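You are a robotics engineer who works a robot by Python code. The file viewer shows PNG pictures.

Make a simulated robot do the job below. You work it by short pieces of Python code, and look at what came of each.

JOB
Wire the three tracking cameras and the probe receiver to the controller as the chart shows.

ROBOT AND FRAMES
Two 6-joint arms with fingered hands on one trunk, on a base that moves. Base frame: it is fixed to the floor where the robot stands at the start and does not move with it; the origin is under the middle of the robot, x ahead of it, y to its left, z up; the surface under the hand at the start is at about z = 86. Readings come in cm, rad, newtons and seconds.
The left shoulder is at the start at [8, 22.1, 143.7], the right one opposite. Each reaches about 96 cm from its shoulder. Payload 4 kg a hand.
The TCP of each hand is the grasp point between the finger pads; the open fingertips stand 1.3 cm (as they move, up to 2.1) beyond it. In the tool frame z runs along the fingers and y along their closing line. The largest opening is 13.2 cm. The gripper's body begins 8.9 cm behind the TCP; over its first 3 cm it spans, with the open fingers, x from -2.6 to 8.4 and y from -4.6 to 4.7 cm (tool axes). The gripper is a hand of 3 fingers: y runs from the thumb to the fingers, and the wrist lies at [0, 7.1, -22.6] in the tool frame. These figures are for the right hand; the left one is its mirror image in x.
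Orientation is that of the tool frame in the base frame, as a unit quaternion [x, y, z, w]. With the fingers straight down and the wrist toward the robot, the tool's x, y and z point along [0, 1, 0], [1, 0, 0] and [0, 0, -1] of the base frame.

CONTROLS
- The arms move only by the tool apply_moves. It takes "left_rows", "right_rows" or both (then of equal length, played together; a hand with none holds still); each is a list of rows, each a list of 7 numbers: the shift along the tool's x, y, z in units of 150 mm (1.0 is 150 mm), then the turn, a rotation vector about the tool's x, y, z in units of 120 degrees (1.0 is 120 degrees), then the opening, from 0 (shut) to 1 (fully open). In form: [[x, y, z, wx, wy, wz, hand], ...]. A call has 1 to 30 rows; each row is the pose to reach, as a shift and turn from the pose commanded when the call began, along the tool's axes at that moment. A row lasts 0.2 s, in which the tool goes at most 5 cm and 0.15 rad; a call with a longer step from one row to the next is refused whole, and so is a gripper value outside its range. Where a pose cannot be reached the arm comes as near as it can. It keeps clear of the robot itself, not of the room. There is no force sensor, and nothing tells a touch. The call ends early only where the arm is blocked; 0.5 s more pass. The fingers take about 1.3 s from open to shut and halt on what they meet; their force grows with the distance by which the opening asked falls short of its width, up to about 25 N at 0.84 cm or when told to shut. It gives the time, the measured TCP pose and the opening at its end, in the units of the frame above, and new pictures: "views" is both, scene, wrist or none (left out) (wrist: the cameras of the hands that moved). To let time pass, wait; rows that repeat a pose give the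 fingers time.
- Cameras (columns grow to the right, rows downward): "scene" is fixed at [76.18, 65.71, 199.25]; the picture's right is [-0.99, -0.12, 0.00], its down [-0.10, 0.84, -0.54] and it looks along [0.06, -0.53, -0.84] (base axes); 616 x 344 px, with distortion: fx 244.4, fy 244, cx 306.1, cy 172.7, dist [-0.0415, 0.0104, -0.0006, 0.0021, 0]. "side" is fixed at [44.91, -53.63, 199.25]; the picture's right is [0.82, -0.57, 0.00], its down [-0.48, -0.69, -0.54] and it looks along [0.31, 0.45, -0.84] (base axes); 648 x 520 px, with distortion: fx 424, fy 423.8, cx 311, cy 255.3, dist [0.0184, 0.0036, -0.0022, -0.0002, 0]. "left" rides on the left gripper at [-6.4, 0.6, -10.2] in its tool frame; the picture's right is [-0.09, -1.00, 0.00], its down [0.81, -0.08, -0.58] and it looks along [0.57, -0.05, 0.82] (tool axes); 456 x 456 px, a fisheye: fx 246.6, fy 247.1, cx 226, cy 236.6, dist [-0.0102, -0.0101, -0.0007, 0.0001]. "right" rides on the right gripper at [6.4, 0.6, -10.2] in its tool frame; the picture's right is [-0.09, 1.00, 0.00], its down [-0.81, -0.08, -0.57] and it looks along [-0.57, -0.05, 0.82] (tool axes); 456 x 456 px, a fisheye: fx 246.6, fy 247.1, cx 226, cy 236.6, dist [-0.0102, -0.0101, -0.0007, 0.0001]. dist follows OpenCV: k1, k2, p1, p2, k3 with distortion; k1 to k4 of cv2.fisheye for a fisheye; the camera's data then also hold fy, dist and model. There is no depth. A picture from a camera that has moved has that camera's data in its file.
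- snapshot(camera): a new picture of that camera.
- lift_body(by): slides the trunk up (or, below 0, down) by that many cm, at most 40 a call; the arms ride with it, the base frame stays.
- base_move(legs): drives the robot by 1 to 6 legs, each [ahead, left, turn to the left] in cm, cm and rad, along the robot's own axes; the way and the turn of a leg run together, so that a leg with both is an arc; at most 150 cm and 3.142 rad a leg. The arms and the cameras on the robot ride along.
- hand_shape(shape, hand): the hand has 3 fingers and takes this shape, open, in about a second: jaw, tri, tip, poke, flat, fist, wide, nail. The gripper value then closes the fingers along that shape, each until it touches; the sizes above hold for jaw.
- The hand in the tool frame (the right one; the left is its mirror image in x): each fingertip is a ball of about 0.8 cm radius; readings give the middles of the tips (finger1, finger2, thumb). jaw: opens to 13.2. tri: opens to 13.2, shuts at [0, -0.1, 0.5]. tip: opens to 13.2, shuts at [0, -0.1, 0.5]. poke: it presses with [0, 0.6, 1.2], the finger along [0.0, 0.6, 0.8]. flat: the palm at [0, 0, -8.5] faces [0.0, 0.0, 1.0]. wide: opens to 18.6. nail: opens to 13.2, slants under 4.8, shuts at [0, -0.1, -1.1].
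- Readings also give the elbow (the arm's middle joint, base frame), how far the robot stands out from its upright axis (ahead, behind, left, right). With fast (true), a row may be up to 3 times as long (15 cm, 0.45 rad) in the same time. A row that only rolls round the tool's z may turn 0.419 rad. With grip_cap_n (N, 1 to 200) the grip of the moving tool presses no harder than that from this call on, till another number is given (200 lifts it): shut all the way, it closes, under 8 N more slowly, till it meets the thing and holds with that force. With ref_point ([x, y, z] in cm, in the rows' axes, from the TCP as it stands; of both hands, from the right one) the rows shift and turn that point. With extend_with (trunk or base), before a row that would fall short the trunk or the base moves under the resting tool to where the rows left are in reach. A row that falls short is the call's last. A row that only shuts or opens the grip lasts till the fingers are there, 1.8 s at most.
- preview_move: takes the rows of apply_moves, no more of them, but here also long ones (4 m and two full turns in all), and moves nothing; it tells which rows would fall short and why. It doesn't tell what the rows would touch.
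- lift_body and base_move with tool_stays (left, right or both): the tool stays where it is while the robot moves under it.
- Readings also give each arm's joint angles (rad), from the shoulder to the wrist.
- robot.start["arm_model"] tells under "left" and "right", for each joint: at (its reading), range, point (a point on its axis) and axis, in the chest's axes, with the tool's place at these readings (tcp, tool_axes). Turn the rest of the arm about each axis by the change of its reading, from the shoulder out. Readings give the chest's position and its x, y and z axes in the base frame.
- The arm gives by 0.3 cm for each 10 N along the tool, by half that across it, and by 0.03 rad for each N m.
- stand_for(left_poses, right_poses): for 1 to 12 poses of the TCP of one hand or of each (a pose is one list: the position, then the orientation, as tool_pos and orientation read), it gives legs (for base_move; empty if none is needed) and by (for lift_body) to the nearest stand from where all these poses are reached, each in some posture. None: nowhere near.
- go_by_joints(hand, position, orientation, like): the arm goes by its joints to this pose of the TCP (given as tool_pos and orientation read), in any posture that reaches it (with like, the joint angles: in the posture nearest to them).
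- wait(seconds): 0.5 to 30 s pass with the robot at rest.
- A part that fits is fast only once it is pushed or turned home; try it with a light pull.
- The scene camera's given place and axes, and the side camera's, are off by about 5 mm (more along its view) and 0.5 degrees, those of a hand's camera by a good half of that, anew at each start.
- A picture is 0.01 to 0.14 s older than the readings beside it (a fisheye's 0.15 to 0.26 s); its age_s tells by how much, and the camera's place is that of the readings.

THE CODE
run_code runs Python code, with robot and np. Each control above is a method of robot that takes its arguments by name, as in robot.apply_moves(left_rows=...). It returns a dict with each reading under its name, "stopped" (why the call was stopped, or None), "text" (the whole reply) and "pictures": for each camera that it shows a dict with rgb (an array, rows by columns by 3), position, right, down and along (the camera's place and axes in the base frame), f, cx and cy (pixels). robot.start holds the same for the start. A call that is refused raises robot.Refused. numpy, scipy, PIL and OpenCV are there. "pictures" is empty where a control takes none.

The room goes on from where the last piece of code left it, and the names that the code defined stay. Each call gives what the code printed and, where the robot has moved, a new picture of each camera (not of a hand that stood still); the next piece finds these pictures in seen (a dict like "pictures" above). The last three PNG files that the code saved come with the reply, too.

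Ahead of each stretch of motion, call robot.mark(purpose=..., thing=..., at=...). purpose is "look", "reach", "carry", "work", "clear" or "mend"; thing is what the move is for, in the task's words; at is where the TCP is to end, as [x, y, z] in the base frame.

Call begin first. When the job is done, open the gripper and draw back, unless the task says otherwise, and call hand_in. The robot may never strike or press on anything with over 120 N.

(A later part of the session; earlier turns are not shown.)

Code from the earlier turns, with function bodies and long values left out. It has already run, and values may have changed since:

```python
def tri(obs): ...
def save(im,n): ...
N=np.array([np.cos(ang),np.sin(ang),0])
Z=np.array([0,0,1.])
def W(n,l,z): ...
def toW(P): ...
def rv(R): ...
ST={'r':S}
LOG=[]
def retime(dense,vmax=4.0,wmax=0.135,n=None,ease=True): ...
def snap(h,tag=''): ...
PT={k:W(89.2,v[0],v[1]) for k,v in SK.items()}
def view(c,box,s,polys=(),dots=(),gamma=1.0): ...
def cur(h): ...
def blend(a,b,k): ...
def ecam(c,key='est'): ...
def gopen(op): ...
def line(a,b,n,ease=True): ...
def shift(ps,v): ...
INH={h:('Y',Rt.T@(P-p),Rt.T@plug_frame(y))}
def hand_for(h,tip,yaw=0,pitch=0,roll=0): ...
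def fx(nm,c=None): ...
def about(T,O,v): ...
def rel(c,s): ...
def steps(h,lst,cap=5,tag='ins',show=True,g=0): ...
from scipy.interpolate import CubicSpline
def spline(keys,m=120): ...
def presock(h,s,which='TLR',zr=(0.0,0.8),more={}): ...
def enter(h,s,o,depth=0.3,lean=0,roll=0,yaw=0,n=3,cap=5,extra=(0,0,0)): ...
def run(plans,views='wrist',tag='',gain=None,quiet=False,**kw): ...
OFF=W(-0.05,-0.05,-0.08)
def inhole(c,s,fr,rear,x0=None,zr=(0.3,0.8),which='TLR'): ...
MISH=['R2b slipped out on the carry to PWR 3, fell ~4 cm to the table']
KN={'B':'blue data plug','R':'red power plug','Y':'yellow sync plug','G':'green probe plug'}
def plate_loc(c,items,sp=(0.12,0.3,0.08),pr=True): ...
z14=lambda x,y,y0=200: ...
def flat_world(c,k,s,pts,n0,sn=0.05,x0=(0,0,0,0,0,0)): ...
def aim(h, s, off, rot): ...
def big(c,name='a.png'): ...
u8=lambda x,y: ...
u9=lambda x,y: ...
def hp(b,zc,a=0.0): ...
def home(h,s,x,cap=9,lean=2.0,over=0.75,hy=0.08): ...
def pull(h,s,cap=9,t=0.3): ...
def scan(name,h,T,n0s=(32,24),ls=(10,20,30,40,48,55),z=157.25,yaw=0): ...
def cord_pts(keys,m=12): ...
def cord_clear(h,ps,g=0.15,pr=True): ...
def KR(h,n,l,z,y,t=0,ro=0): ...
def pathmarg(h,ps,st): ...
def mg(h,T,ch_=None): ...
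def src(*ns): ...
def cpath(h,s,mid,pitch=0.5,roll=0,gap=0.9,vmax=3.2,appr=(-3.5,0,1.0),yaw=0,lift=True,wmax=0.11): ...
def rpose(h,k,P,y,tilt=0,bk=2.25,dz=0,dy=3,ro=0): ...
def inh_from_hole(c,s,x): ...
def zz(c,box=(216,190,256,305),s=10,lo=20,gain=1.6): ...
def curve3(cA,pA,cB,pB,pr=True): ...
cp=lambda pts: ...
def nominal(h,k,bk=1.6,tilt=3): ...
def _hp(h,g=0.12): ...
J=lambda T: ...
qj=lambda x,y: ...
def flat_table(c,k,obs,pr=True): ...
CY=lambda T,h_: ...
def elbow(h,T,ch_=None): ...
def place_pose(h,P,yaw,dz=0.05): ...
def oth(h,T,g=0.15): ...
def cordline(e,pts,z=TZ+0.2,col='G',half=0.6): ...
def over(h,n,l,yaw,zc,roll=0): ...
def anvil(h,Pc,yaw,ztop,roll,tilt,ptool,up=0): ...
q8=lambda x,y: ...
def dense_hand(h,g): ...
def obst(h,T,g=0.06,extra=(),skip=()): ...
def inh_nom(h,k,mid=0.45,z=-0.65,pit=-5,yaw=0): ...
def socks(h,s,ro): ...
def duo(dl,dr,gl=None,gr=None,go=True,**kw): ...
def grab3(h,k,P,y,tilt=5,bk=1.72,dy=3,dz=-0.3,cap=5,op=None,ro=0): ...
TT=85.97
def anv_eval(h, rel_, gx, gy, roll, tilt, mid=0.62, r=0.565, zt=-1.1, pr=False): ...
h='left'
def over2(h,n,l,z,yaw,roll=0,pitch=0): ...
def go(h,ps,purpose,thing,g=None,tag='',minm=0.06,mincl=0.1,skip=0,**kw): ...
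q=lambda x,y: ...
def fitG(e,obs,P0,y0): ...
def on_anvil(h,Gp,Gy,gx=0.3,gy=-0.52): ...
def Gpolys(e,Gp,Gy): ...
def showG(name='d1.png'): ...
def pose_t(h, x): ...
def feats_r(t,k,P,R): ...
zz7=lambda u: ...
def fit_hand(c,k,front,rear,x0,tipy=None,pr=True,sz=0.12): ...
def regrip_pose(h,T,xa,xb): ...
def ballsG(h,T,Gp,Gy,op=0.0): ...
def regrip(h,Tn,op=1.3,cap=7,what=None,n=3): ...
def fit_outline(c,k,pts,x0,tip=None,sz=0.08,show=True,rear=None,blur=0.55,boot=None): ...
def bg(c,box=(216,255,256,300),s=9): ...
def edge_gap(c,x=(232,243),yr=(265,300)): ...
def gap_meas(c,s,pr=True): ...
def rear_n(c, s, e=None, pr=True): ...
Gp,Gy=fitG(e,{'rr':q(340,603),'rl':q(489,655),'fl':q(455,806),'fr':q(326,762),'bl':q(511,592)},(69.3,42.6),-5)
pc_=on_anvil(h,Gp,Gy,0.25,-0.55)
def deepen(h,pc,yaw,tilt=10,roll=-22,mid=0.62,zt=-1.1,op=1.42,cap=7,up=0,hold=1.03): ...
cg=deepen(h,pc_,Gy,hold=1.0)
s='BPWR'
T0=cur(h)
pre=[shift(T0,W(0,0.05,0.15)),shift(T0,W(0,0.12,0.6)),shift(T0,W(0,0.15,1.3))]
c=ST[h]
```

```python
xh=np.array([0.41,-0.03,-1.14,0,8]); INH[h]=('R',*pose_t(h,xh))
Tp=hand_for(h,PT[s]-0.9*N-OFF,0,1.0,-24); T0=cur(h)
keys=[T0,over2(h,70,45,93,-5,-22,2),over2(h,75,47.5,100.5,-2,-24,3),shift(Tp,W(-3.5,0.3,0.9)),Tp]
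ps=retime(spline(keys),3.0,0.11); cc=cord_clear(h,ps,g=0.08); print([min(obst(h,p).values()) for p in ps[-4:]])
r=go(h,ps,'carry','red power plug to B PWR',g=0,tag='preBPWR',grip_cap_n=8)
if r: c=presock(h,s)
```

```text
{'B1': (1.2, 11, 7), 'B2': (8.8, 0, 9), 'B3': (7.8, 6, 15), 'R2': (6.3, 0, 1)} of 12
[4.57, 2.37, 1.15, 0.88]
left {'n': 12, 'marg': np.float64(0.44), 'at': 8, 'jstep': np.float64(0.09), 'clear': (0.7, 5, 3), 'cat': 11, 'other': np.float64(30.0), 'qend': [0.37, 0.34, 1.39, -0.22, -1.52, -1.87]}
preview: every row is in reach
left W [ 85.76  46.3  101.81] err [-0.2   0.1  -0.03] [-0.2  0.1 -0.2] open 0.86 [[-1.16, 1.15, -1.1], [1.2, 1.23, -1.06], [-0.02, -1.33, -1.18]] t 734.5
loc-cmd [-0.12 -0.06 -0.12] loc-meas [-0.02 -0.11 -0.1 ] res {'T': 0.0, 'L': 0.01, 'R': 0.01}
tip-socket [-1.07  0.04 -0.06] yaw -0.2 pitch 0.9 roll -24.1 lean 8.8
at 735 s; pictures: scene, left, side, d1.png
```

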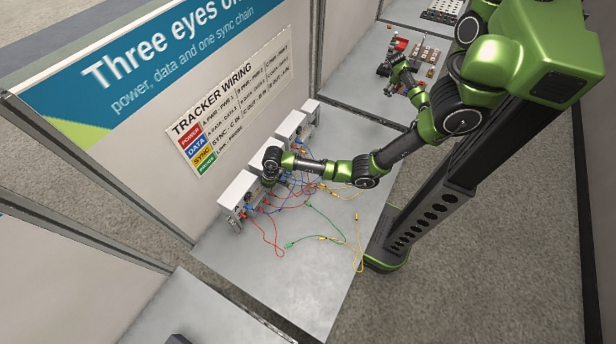

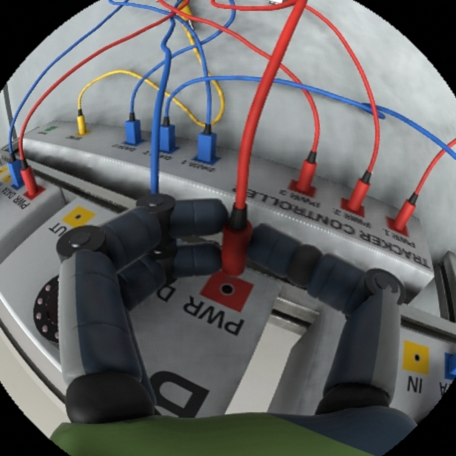

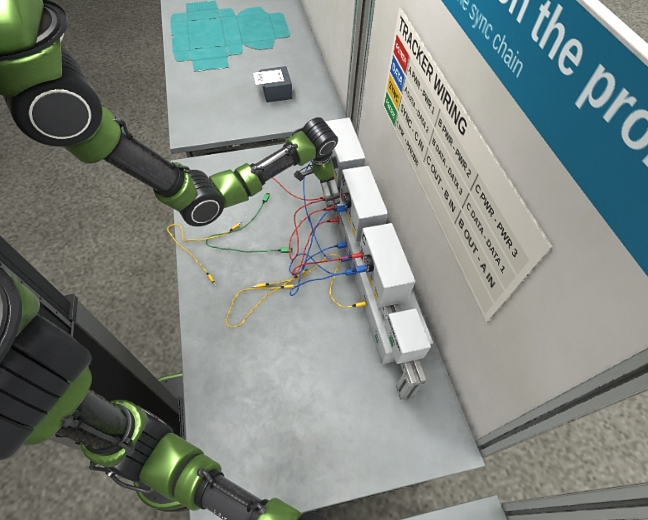

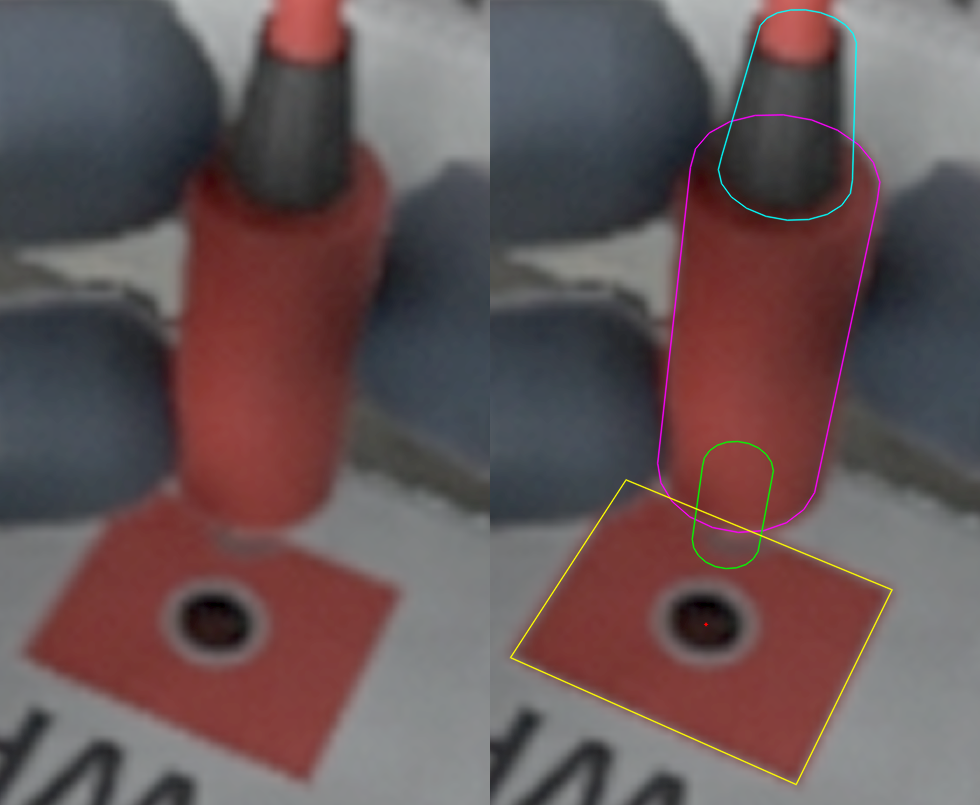

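```python
for z0 in(-1.05,-1.2):
    xh=fit_outline(c,'R',[(188,190),(180,300),(176,450),(190,505),(240,532),(295,528),(332,495),(365,320),(391,185),(372,145)],(0.45,-0.05,z0,2,8),tip=(250,557),rear=(293,228),sz=0.03)
    INH[h]=('R',*pose_t(h,xh)); o=rel(c,s)
```

```text
in hand: mid 0.47 y -0.06 z -1.09 yaw 1.7 tilt 7.7 res [-0.5 -0.6  0.4 -0.1 -0.2 -0.1  0.3  0.3 -0.5 -1.  -0.1 -0.3  0.  -1.2
 -0.4 -0. ]
tip-socket [-1.    0.11 -0.13] yaw 1.5 pitch 0.5 roll -24.4 lean 8.8
in hand: mid 0.37 y -0.04 z -1.22 yaw 1.8 tilt 8.8 res [-0.3 -0.4  0.5  0.  -0.   0.   0.4  0.5 -0.3 -0.8 -0.  -0.5 -0.  -1.
 -0.2  0. ]
tip-socket [-1.12  0.13 -0.06] yaw 1.2 pitch -0.5 roll -24.4 lean 8.8
at 735 s; pictures: d2.png
```

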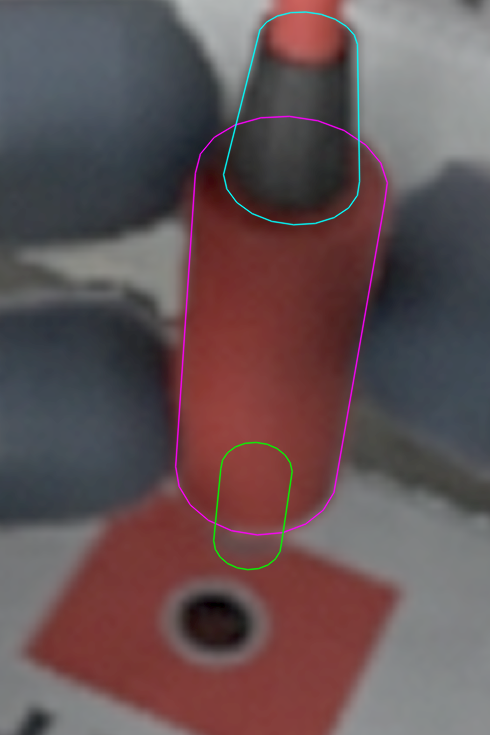

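```python
xh=np.array([0.43,-0.05,-1.14,1.7,8.2]); INH[h]=('R',*pose_t(h,xh)); o=rel(c,s)
c=enter(h,s,o,depth=0.5,lean=0.3,yaw=-1.2,n=3,cap=9,extra=(0,0,0.09)); big(c)
```

```text
tip-socket [-1.05  0.11 -0.1 ] yaw 1.3 pitch 0.1 roll -24.4 lean 8.8
clear (0.3, 1, 2, 0.51)
left W [ 87.2   46.34 101.99] err [-0.21  0.15 -0.01] [ 0.1 -0.   0.2] open 0.73 [[-1.15, 1.08, -1.04], [1.2, 1.23, -1.06], [-0.08, -1.19, -1.24]] t 735.9
at 736 s; pictures: scene, left, side, d1.png, a.png
```

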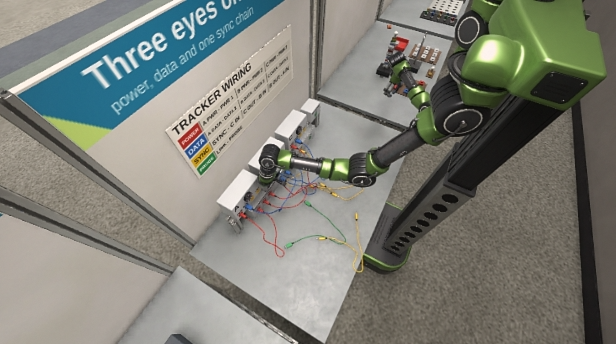

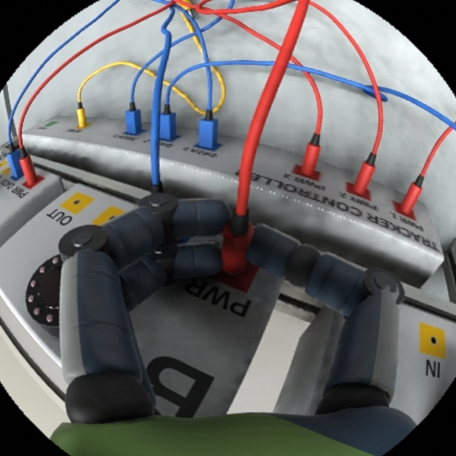

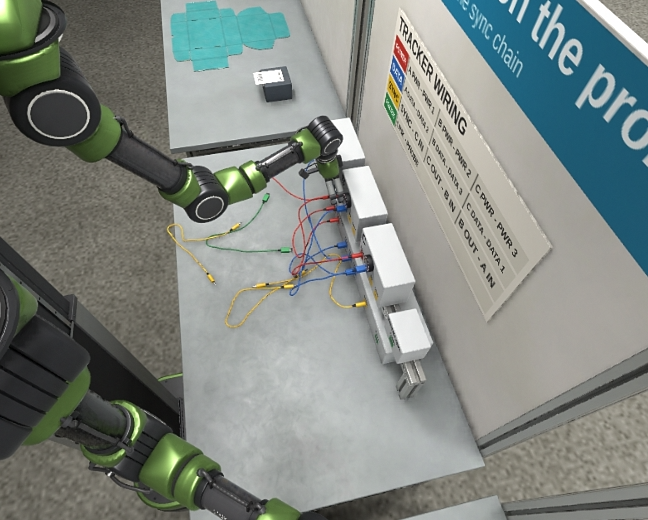

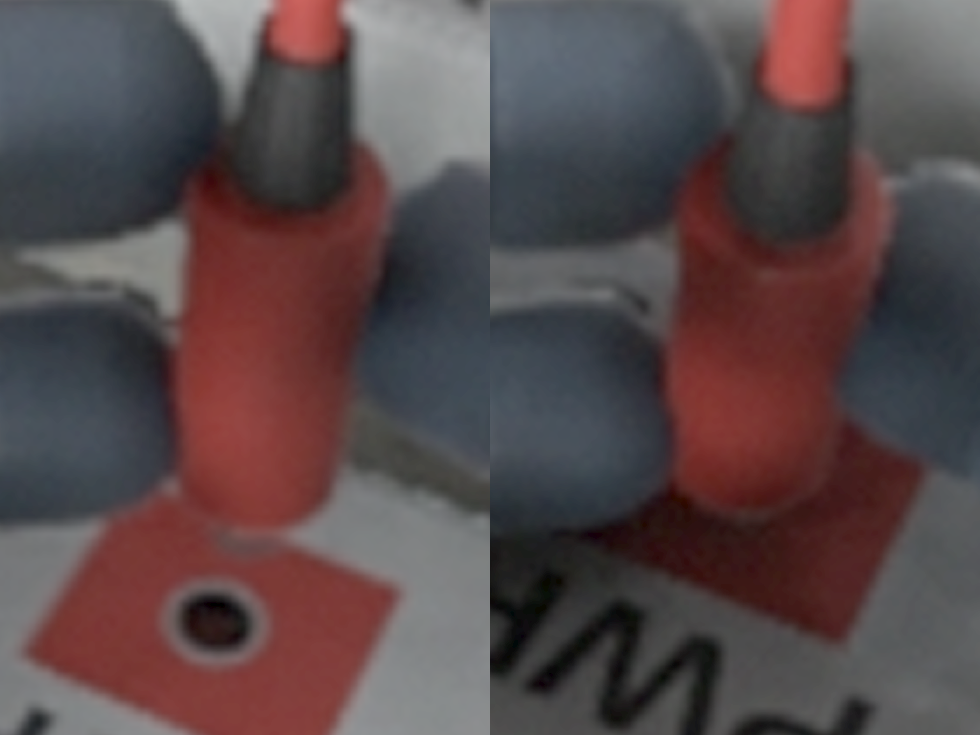

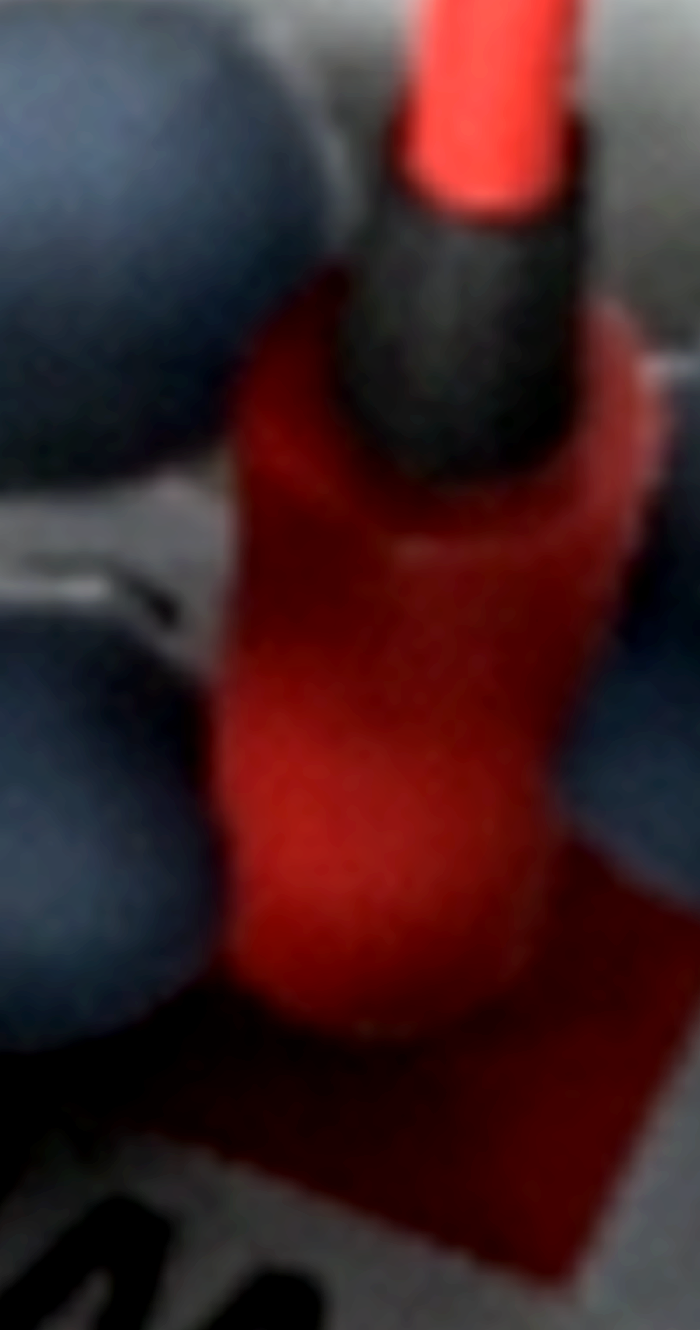

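```python
e=plate_loc(c,{s:dict(which='TL',zr=(-0.3,0.7))}); gap_meas(c,s)
x=inhole(c,s,(745,517),(787,258),x0=196,which='TL',zr=(-0.3,0.7))
xh2=fit_outline(c,'R',[(188,190),(182,300),(184,470),(205,503),(250,517),(300,507),(335,470),(370,320),(402,205),(382,155)],(0.45,-0.05,-1.14,2,14),rear=(297,258),sz=0.04,show=False)
I_=INH[h]; INH[h]=('R',*pose_t(h,xh2)); rel(c,s); print(obst(h,c['loc']))
```

```text
loc-cmd [-0.17  0.02 -0.03] loc-meas [ 0.04 -0.13 -0.02] res {'T': -0.01, 'L': 0.0}
BPWR plate edge 1.04 (1.05) body 0.29 slope 0.80 -> gap 0.29
loc-cmd [-0.17  0.02 -0.03] loc-meas [ 0.04 -0.13 -0.02] res {'T': -0.01, 'L': 0.0}
gap 0.40 yaw -3.7 pitch -7.2 res [ 0.  0. -0. -0.] mid in tool [ 0.46 -0.06 -1.2 ] was [ 0.43 -0.05 -1.14] grip off axis [0.15 0.3 ]
in hand: mid 0.32 y -0.05 z -1.24 yaw 1.1 tilt 16.6 res [-1.1 -0.4  0.5 -0.6 -0.3 -0.   0.1  0.3 -0.8 -1.2  0.  -1.4 -0.9  0. ]
tip-socket [ 0.3  -0.03 -0.03] yaw -3.6 pitch -7.0 roll -24.2 lean 8.7
{'tip': 0.21, 'face': 0.33, 'lens': 0.37, 'BDATA': 0.85}
at 736 s; pictures: d2.png
```

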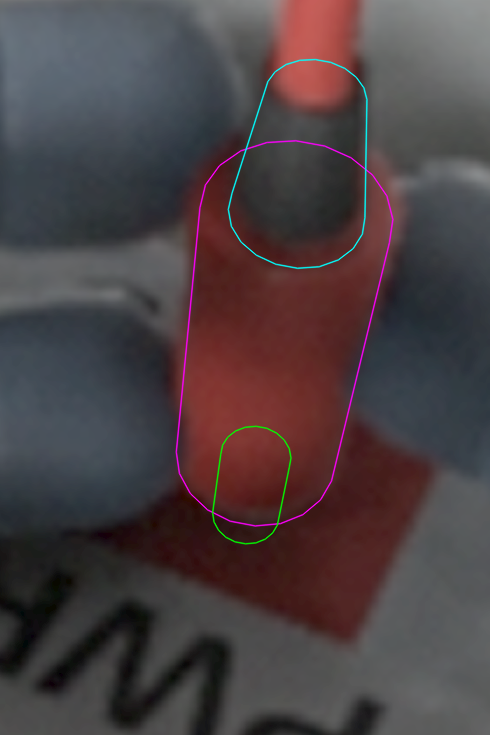

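```python
ii=[i for i,x_ in enumerate(LOG) if x_['name']=='left' and x_['tag']=='ins' and abs(toW(x_['tool'][0])[1]-53.5)<0.5]; print(ii)
cp_=LOG[ii[-2]]; inhole(cp_,'P2',(770,530),(733,299),x0=196,zr=(0.4,0.8))
xx=fit_outline(cp_,'R',[(148,262),(178,380),(205,470),(235,515),(280,530),(335,508),(362,455),(352,250),(335,195),(300,165)],(0.6,-0.1,-1.2,13,19),rear=(243,299),sz=0.04)
I2_=INH[h]; INH[h]=('R',*pose_t(h,xx)); rel(cp_,'P2'); INH[h]=I2_
```

```text
[462, 463, 464, 465, 466, 467, 468]
loc-cmd [-0.63 -0.13 -0.42] loc-meas [-0.02 -0.06 -0.12] res {'T': 0.0, 'L': 0.01, 'R': 0.01}
gap -0.17 yaw -0.7 pitch -3.1 res [ 1.  -0.2  0.1 -0. ] mid in tool [ 0.75 -0.05 -1.1 ] was [ 0.32 -0.05 -1.24] grip off axis [0.02 0.1 ]
in hand: mid 0.53 y -0.03 z -1.24 yaw 11.7 tilt 20.7 res [-0.3 -0.1  0.5 -0.  -0.5  0.   0.5 -0.1 -0.2 -0.8  0.3 -1.  -0.3  0. ]
tip-socket [ 0.77 -0.03 -0.03] yaw -2.1 pitch -4.3 roll -2.7 lean 16.3
at 736 s; pictures: d2.png
```

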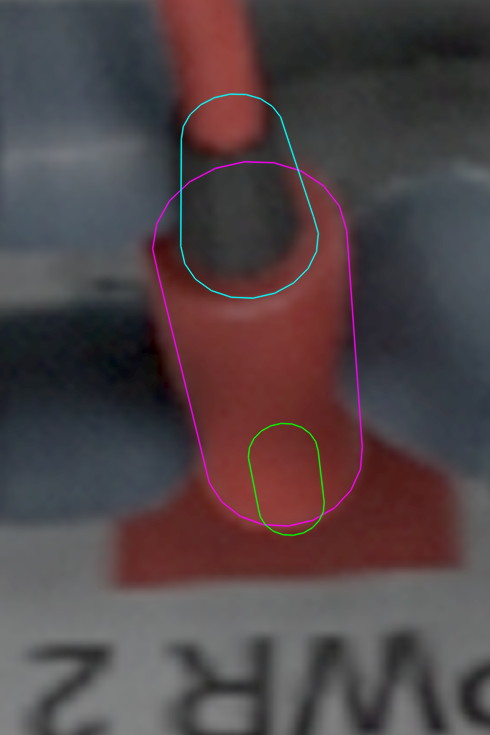

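```python
robot.mark(purpose='work',thing='red power plug into B PWR',at=(cur(h)[0]+W(0.35,0,-0.05)).tolist())
c=steps(h,[((0.05,-0.03,-0.1),0.3,2),((0.3,0,0.08),0.7,2)],cap=11)
e=plate_loc(c,{s:dict(which='TL',zr=(-0.3,0.7))}); gap_meas(c,s); print(obst(h,c['loc']))
```

```text
clear (-0.0, 1, 2, 0.53)
left W [ 87.27  46.23 101.97] err [-0.51  0.08 -0.  ] [-0.   0.2  0.1] open 0.67 [[-1.18, 1.03, -1.13], [1.26, 1.08, -1.12], [-0.04, -0.87, -1.34]] t 737.0
loc-cmd [-0.53  0.02 -0.06] loc-meas [-0.02 -0.06 -0.06] res {'T': -0.0, 'L': 0.0}
BPWR plate edge 1.04 (1.05) body 0.32 slope 0.77 -> gap 0.27
{'tip': 0.22, 'face': 0.36, 'lens': 0.39, 'BDATA': 0.81}
at 737 s; pictures: scene, side, d1.png
```

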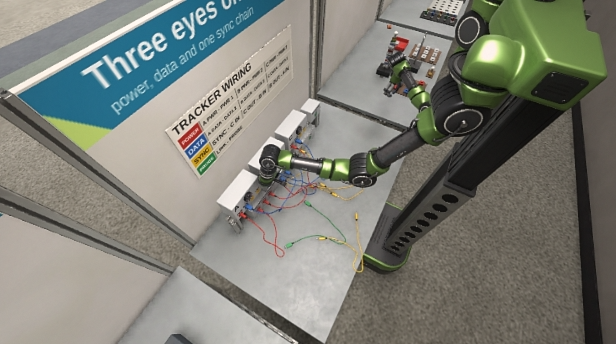

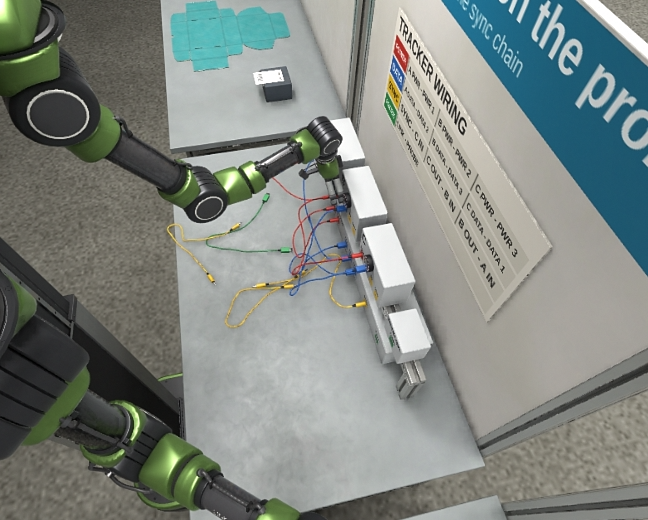

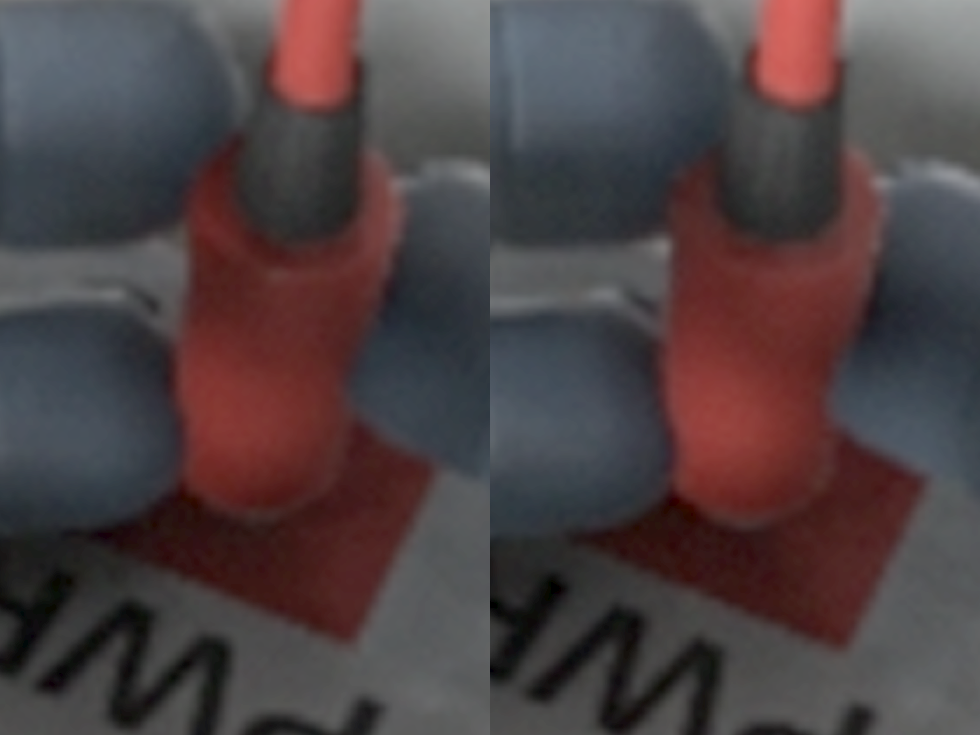

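```python
sel=[(189,'P3'),(190,'P3'),(191,'P3'),(192,'P3'),(193,'P3'),(286,'CPWR'),(287,'CPWR'),(288,'CPWR'),(289,'CPWR'),(290,'CPWR'),(342,'APWR'),(343,'APWR'),(344,'APWR'),(348,'APWR'),(367,'APWR')]
ims=[]
for i,s_ in sel:
    x_=LOG[i]
    try:
        if 'loc' not in x_: plate_loc(x_,{s_:dict(which='TLR',zr=(0.55,0.85))},pr=False)
        print(i,x_['tag'],toW(x_['tool'][0]).round(2),end=' '); gap_meas(x_,s_)
    except Exception as e_: print(i,s_,e_)
    ims.append(view(x_,(196,200,266,305),4,gamma=0.55))
save(np.vstack([np.hstack(ims[j:j+5]) for j in(0,5,10)]),'a.png')
```

```text
189 ins [86.86 48.4  89.16] P3 plate edge 1.03 (1.00) body 0.17 slope 0.75 -> gap 0.52
190 ins [87.79 48.17 89.44] P3 plate edge 0.98 (1.00) body 0.29 slope 0.77 -> gap 0.30
191 regrip [86.98 48.44 88.93] P3 plate edge 1.02 (1.00) body 0.16 slope 0.73 -> gap 0.54
192 regrip [86.75 48.33 88.77] P3 plate edge 1.01 (1.00) body 0.18 slope 0.69 -> gap 0.53
193 ins [86.96 48.42 89.24] P3 plate edge 1.02 (1.00) body 0.36 slope 0.73 -> gap 0.27
286 ins [ 86.49  25.5  102.29] CPWR plate edge 0.98 (1.00) body 0.16 slope 0.86 -> gap 0.42
287 ins [ 86.66  25.89 102.84] CPWR plate edge 0.97 (1.00) body 0.11 slope 0.90 -> gap 0.45
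288 regrip [ 87.14  25.57 101.64] CPWR plate edge 0.98 (1.00) body 0.13 slope 0.82 -> gap 0.47
289 regrip [ 86.72  25.74 101.74] CPWR plate edge 0.99 (1.00) body 0.11 slope 0.78 -> gap 0.55
290 ins [ 87.02  25.66 101.75] CPWR plate edge 1.00 (1.00) body 0.19 slope 0.76 -> gap 0.46
342 ins [ 87.03  67.36 102.22] APWR plate edge 1.04 (1.05) body 0.14 slope 0.89 -> gap 0.44
343 ins [ 87.38  67.3  102.29] APWR plate edge 1.06 (1.05) body 0.04 slope 0.91 -> gap 0.56
344 ins [ 87.33  67.36 102.32] APWR plate edge 1.05 (1.06) body 0.15 slope 0.90 -> gap 0.43
348 ins [ 87.34  67.36 102.68] APWR plate edge 1.08 (1.05) body 0.68 slope 0.97 -> gap -0.11
367 ins [ 86.92  67.33 102.21] APWR plate edge 1.06 (1.06) body 0.14 slope 0.87 -> gap 0.46
at 737 s; pictures: a.png
```

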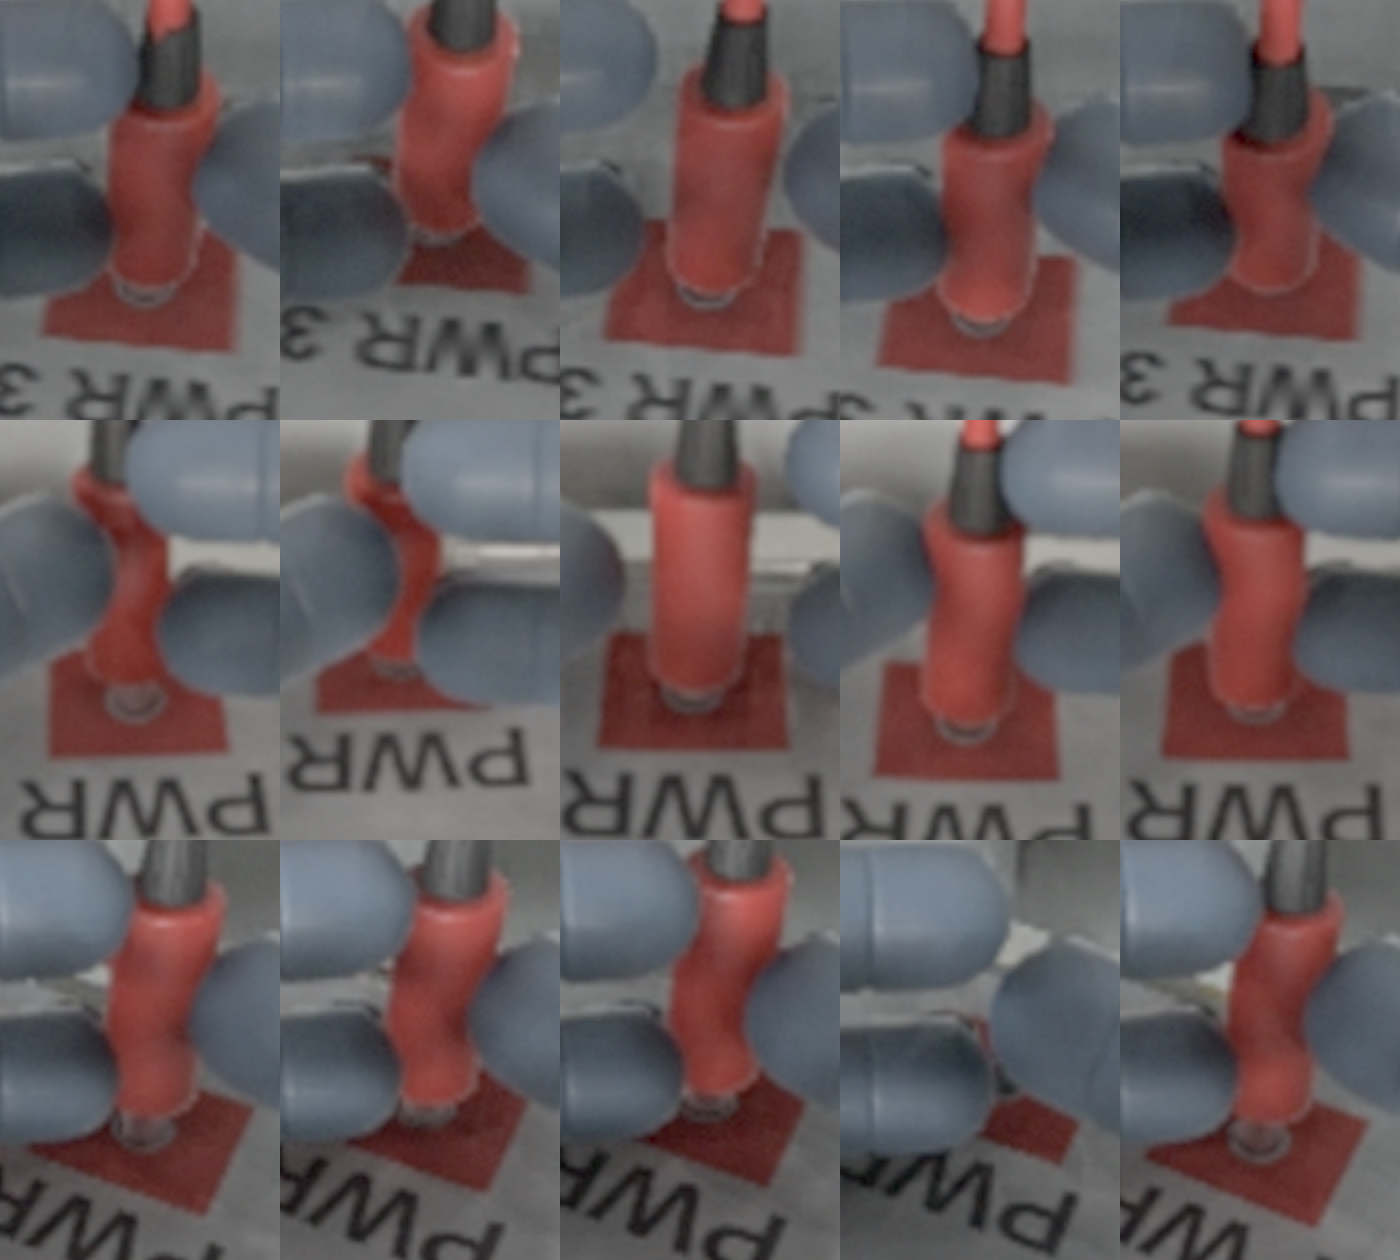

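```python
T0=cur(h); T1=shift(T0,W(-0.5,0.0,0)); G_=T1[0]+T1[1]@np.array([0,0,-1.15]); T2=shift(about(T1,G_,Z*-5),W(-0.33,-0.03,-0.25))
print(obst(h,T1,g=gopen(1.6)),obst(h,T2,g=gopen(1.6)))
robot.mark(purpose='reach',thing='grip farther back on the red power plug',at=T2[0].tolist())
r=run({h:([blend(T0,T1,0.6),T1,T1,T1]+line(T1,T2,2,False),[0,0,gopen(1.6),gopen(1.6),gopen(1.6),gopen(1.6)])},tag='regrip',gain=0); c=ST[h]
e=plate_loc(c,{s:dict(which='TL',zr=(-0.3,0.7))}); gap_meas(c,s)
save(view(c,(196,200,266,305),7,gamma=0.6),'d1.png')
```

```text
{'tip': 0.22, 'face': 0.36, 'lens': 0.19, 'BDATA': 0.7} {'tip': 0.69, 'face': 0.68, 'lens': 0.55, 'BDATA': 0.56}
left W [ 86.85  46.26 101.78] err [-0.05  0.15  0.05] [0.1 0.1 0.4] open 1.63  t 739.8
loc-cmd [-0.1  -0.   -0.03] loc-meas [-0.05 -0.15 -0.08] res {'T': 0.0, 'L': 0.0}
BPWR plate edge 1.09 (1.09) body 0.08 slope 0.76 -> gap 0.60
at 740 s; pictures: scene, left, side, d1.png
```

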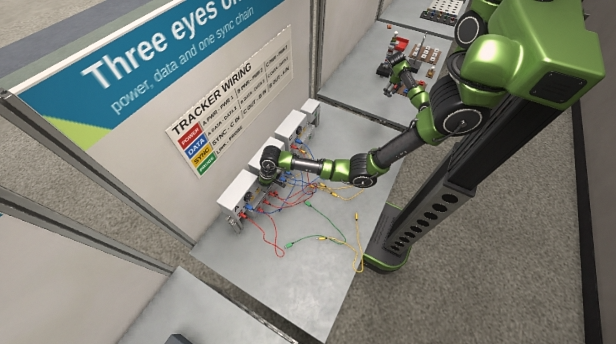

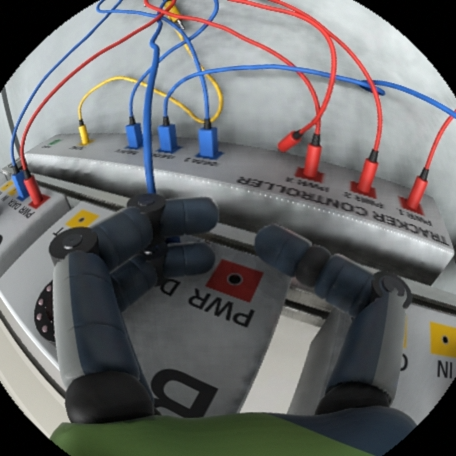

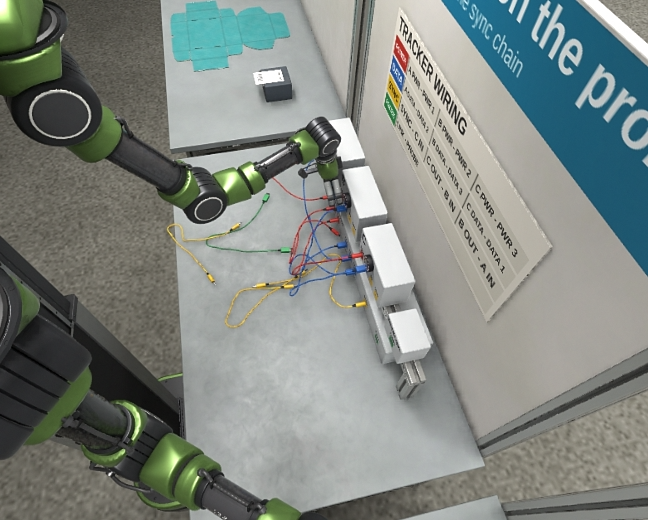

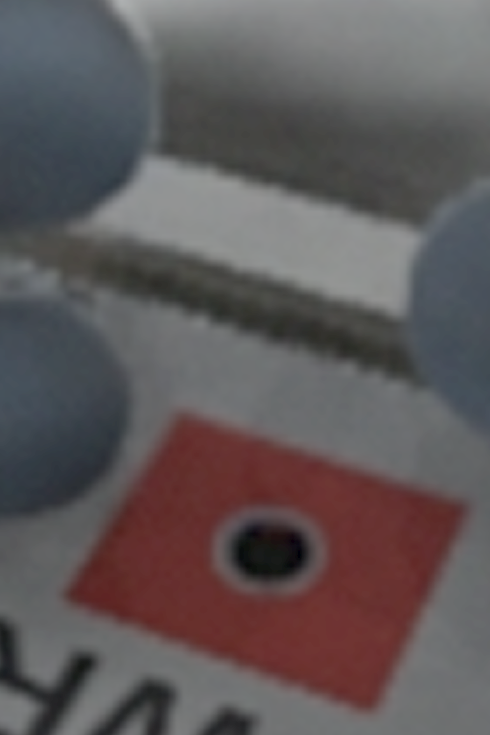

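```python
MISH.append('R3b fell ~15 cm from B PWR when I opened the fingers to regrip')
c=ST[h]; save(view(c,(130,0,456,230),4,gamma=0.75),'a.png')
sd=fx('side',snap('side')); save(view(sd,(255,175,365,305),9,gamma=0.8),'b.png')
sc=fx('scene',snap('scene')); save(view(sc,(240,160,340,250),10,gamma=0.8),'c.png')
```

```text
at 740 s; pictures: a.png, b.png, c.png
```

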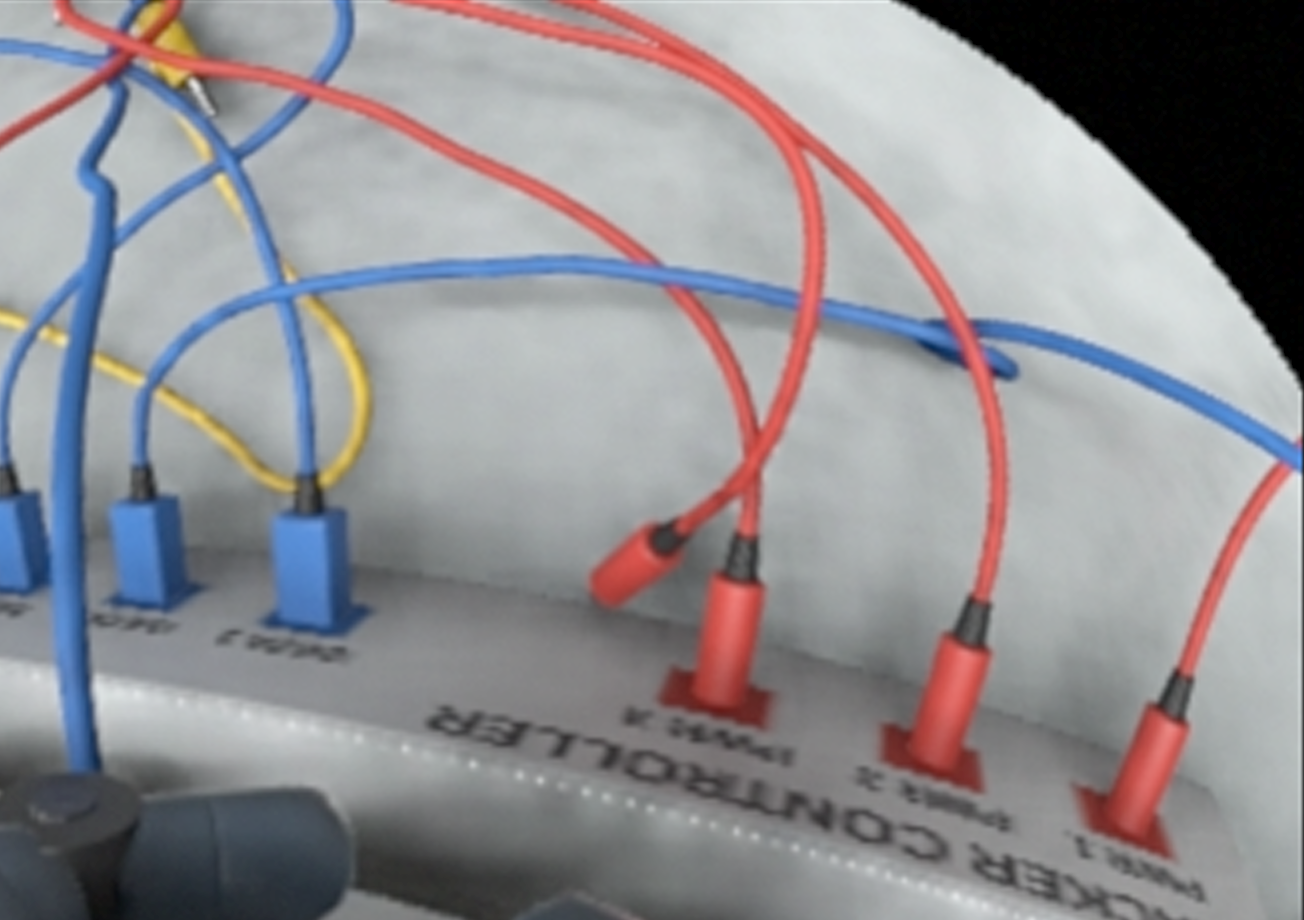

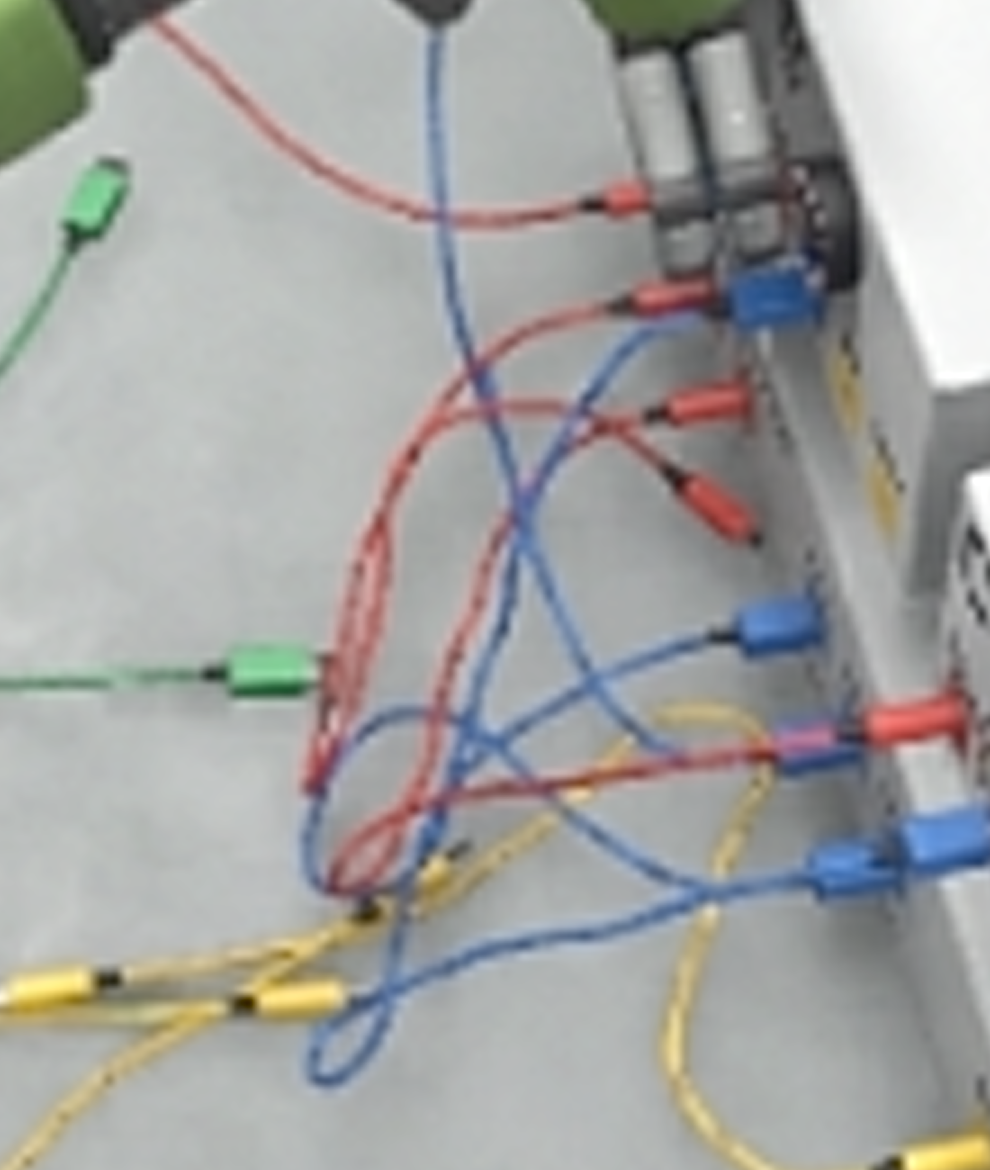

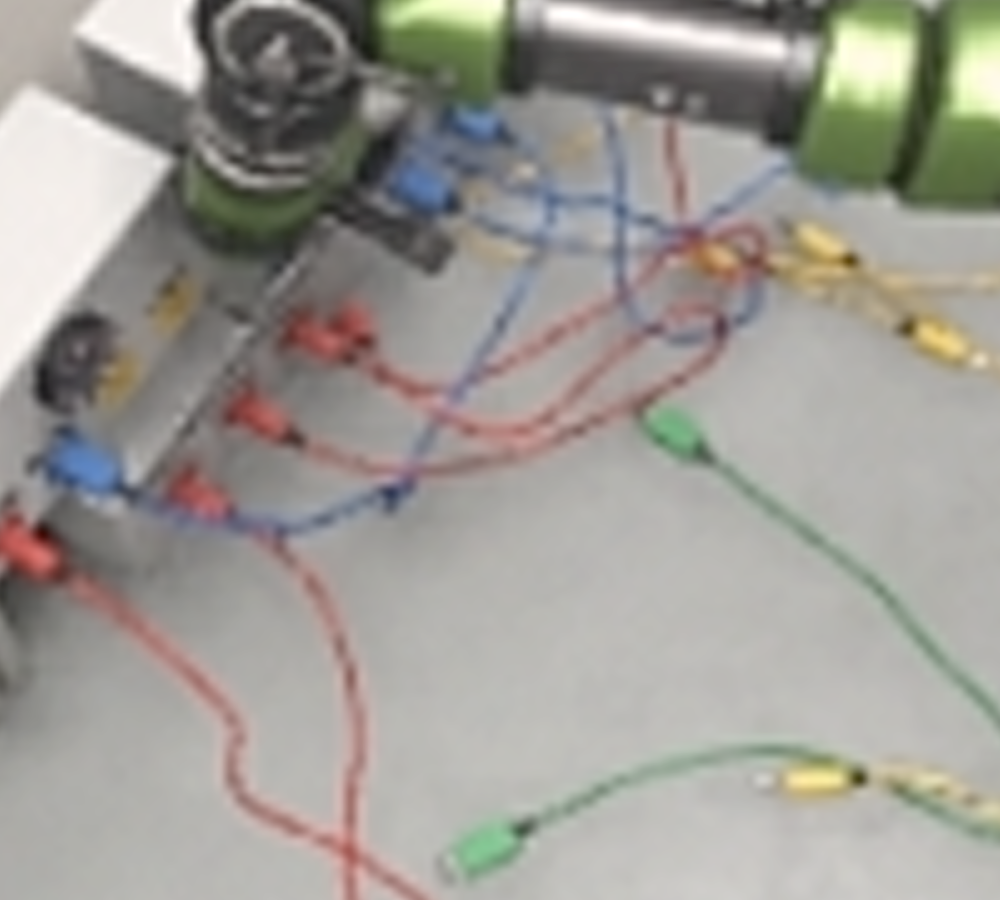

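```python
e=ecam(c,'loc'); w_=lambda x,y:np.array([130+x/4,y/4]); s_=lambda x,y:np.array([255+x/9,175+y/9])
pts={'bootend':((683,527),(663,468)),'rear':((657,548),(684,489)),'front':((607,588),(745,528)),'P3rear':((738,590),(668,410)),'P3front':((722,690),(745,401)),'D1rear':((310,525),(740,632))}
TR_={}
for k_,(a,b) in pts.items():
    P_,res_=tri([(e,w_(*a)),(sd,s_(*b))]); TR_[k_]=toW(P_); print(k_,toW(P_).round(2),res_)
def cordtri(c1,u1,c2,u2):
    # for each point of polyline u1 find the best matching point on polyline u2
    U2=np.array(u2,float); t=np.linspace(0,len(U2)-1,300); D=CubicSpline(np.arange(len(U2)),U2)(t); out=[]
    for a in u1:
        rs=[tri([(c1,np.array(a)),(c2,b)]) for b in D[::2]]; er=[np.abs(r[1][0]).sum()+np.abs(r[1][1]).sum() if 85.5<r[0][2]<100 else 99 for r in rs]; i=int(np.argmin(er)); out.append(np.r_[toW(rs[i][0]),er[i]])
    return np.array(out)
print(cordtri(e,[w_(*p) for p in((720,498),(757,460),(795,385),(812,300),(818,220),(800,150),(740,90),(640,48))],sd,[s_(*p) for p in((663,468),(615,428),(560,408),(495,405),(445,422),(405,470),(385,530),(380,600),(365,690),(335,760))]).round(1))
save(np.hstack([view(c,(265,115,325,175),12,gamma=0.7),view(sd,(315,210,355,250),18,gamma=0.8)]),'a.png')
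```

```text
bootend [85.94 46.87 88.49] [array([-0. ,  0.6]), array([-0.1,  0.1])]
rear [86.67 46.23 87.9 ] [array([ 0. , -0.4]), array([ 0.1, -0.1])]
front [88.57 44.89 86.63] [array([0. , 0.8]), array([-0.2,  0.1])]
P3rear [86.52 48.37 89.92] [array([-0. , -0.5]), array([ 0.1, -0.1])]
P3front [89.31 48.39 89.51] [array([0.1, 1.1]), array([-0.3,  0.2])]
D1rear [86.63 38.35 89.99] [array([-0. , -0.5]), array([ 0.1, -0.1])]
[[84.6 47.7 89.9  0. ]
 [83.6 48.4 90.3  0.1]
 [81.9 49.  90.7  0.6]
 [80.1 49.1 91.   0. ]
 [78.5 49.1 90.6  0.3]
 [77.  48.7 89.3  0. ]
 [75.7 47.2 87.2  1.1]
 [75.4 45.6 89.7  2.1]]
at 740 s; pictures: a.png
```

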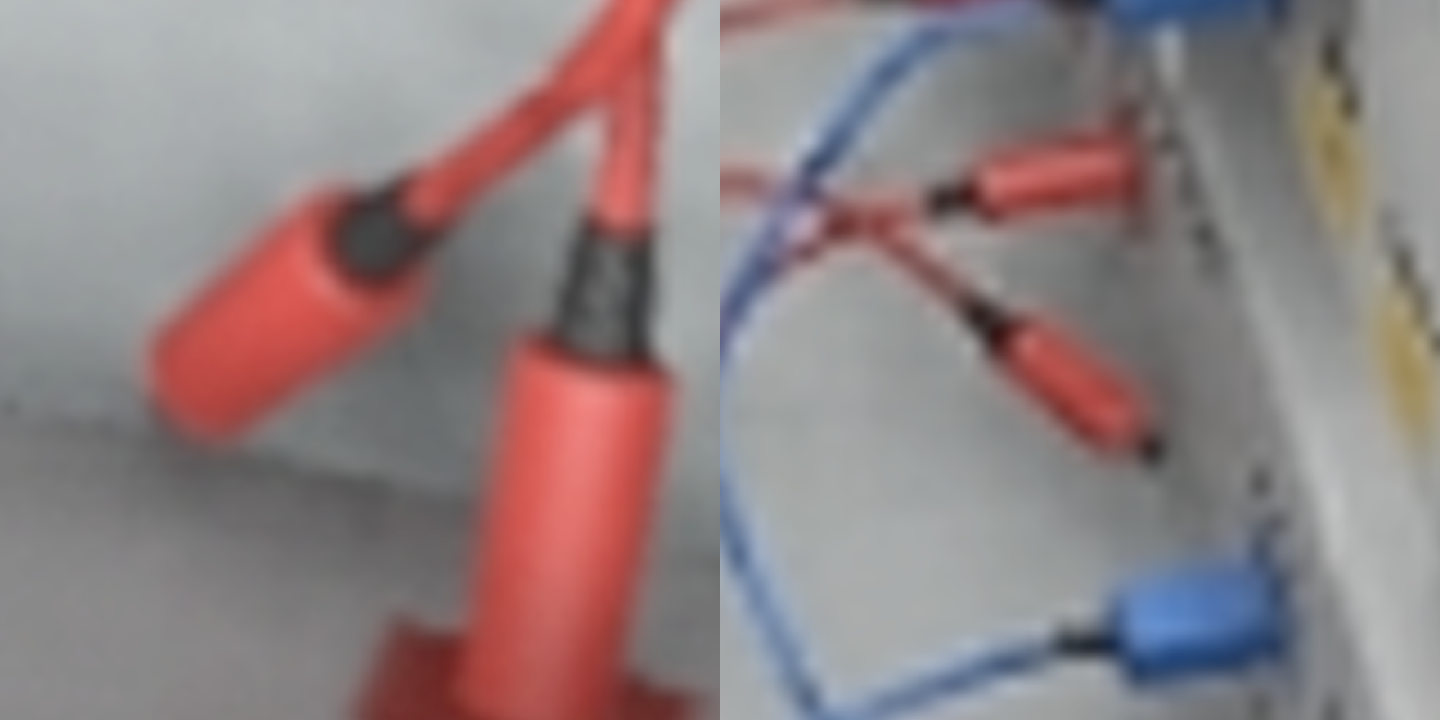

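```python
cA=c; eA=ecam(c,'loc')
print(cordtri(eA,[w_(*p) for p in((992,560),(998,470),(985,385),(960,325),(900,225),(830,160))],sd,[s_(*p) for p in((612,308),(560,320),(510,348),(470,380),(430,425),(395,490),(360,570),(335,670),(315,770))]).round(1))
T0=cur(h); Tq=KR(h,77.3,48.9,93.6,6,24,0)
keys=[T0,shift(T0,W(-2.5,0.5,0.3)),KR(h,79.5,48.5,99.5,3,20,-10),Tq]
ps=retime(spline(keys),3.0); cord_clear(h,ps,g=0.12)
r=go(h,ps,'mend','red power lead, by its cord',g=gopen(1.2),tag='overcord')
save(view(ST[h],(130,120,360,330),5,gamma=0.75),'a.png')
```

```text
[[84.5 53.5 89.9  0. ]
 [82.7 53.3 89.5  0.5]
 [81.1 52.8 88.9  0.1]
 [80.  52.1 88.8  0.1]
 [78.2 50.7 88.3  0.2]
 [77.1 49.2 88.4  0. ]]
{'B1': (1.5, 0, 7), 'B2': (8.4, 7, 1), 'B3': (3.9, 7, 0), 'R2': (4.2, 7, 0)} of 8
left {'n': 8, 'marg': np.float64(0.52), 'at': 1, 'jstep': np.float64(0.14), 'clear': (0.8, 5, 2), 'cat': 0, 'other': np.float64(30.6), 'qend': [0.29, -0.06, 1.54, -0.71, -1.07, -1.38]}
preview: every row is in reach
left W [77.69 48.68 92.72] err [-0.05 -0.27  0.12] [-0.2 -0.2 -0. ] open 1.33  t 742.0
at 742 s; pictures: scene, left, side, a.png
```

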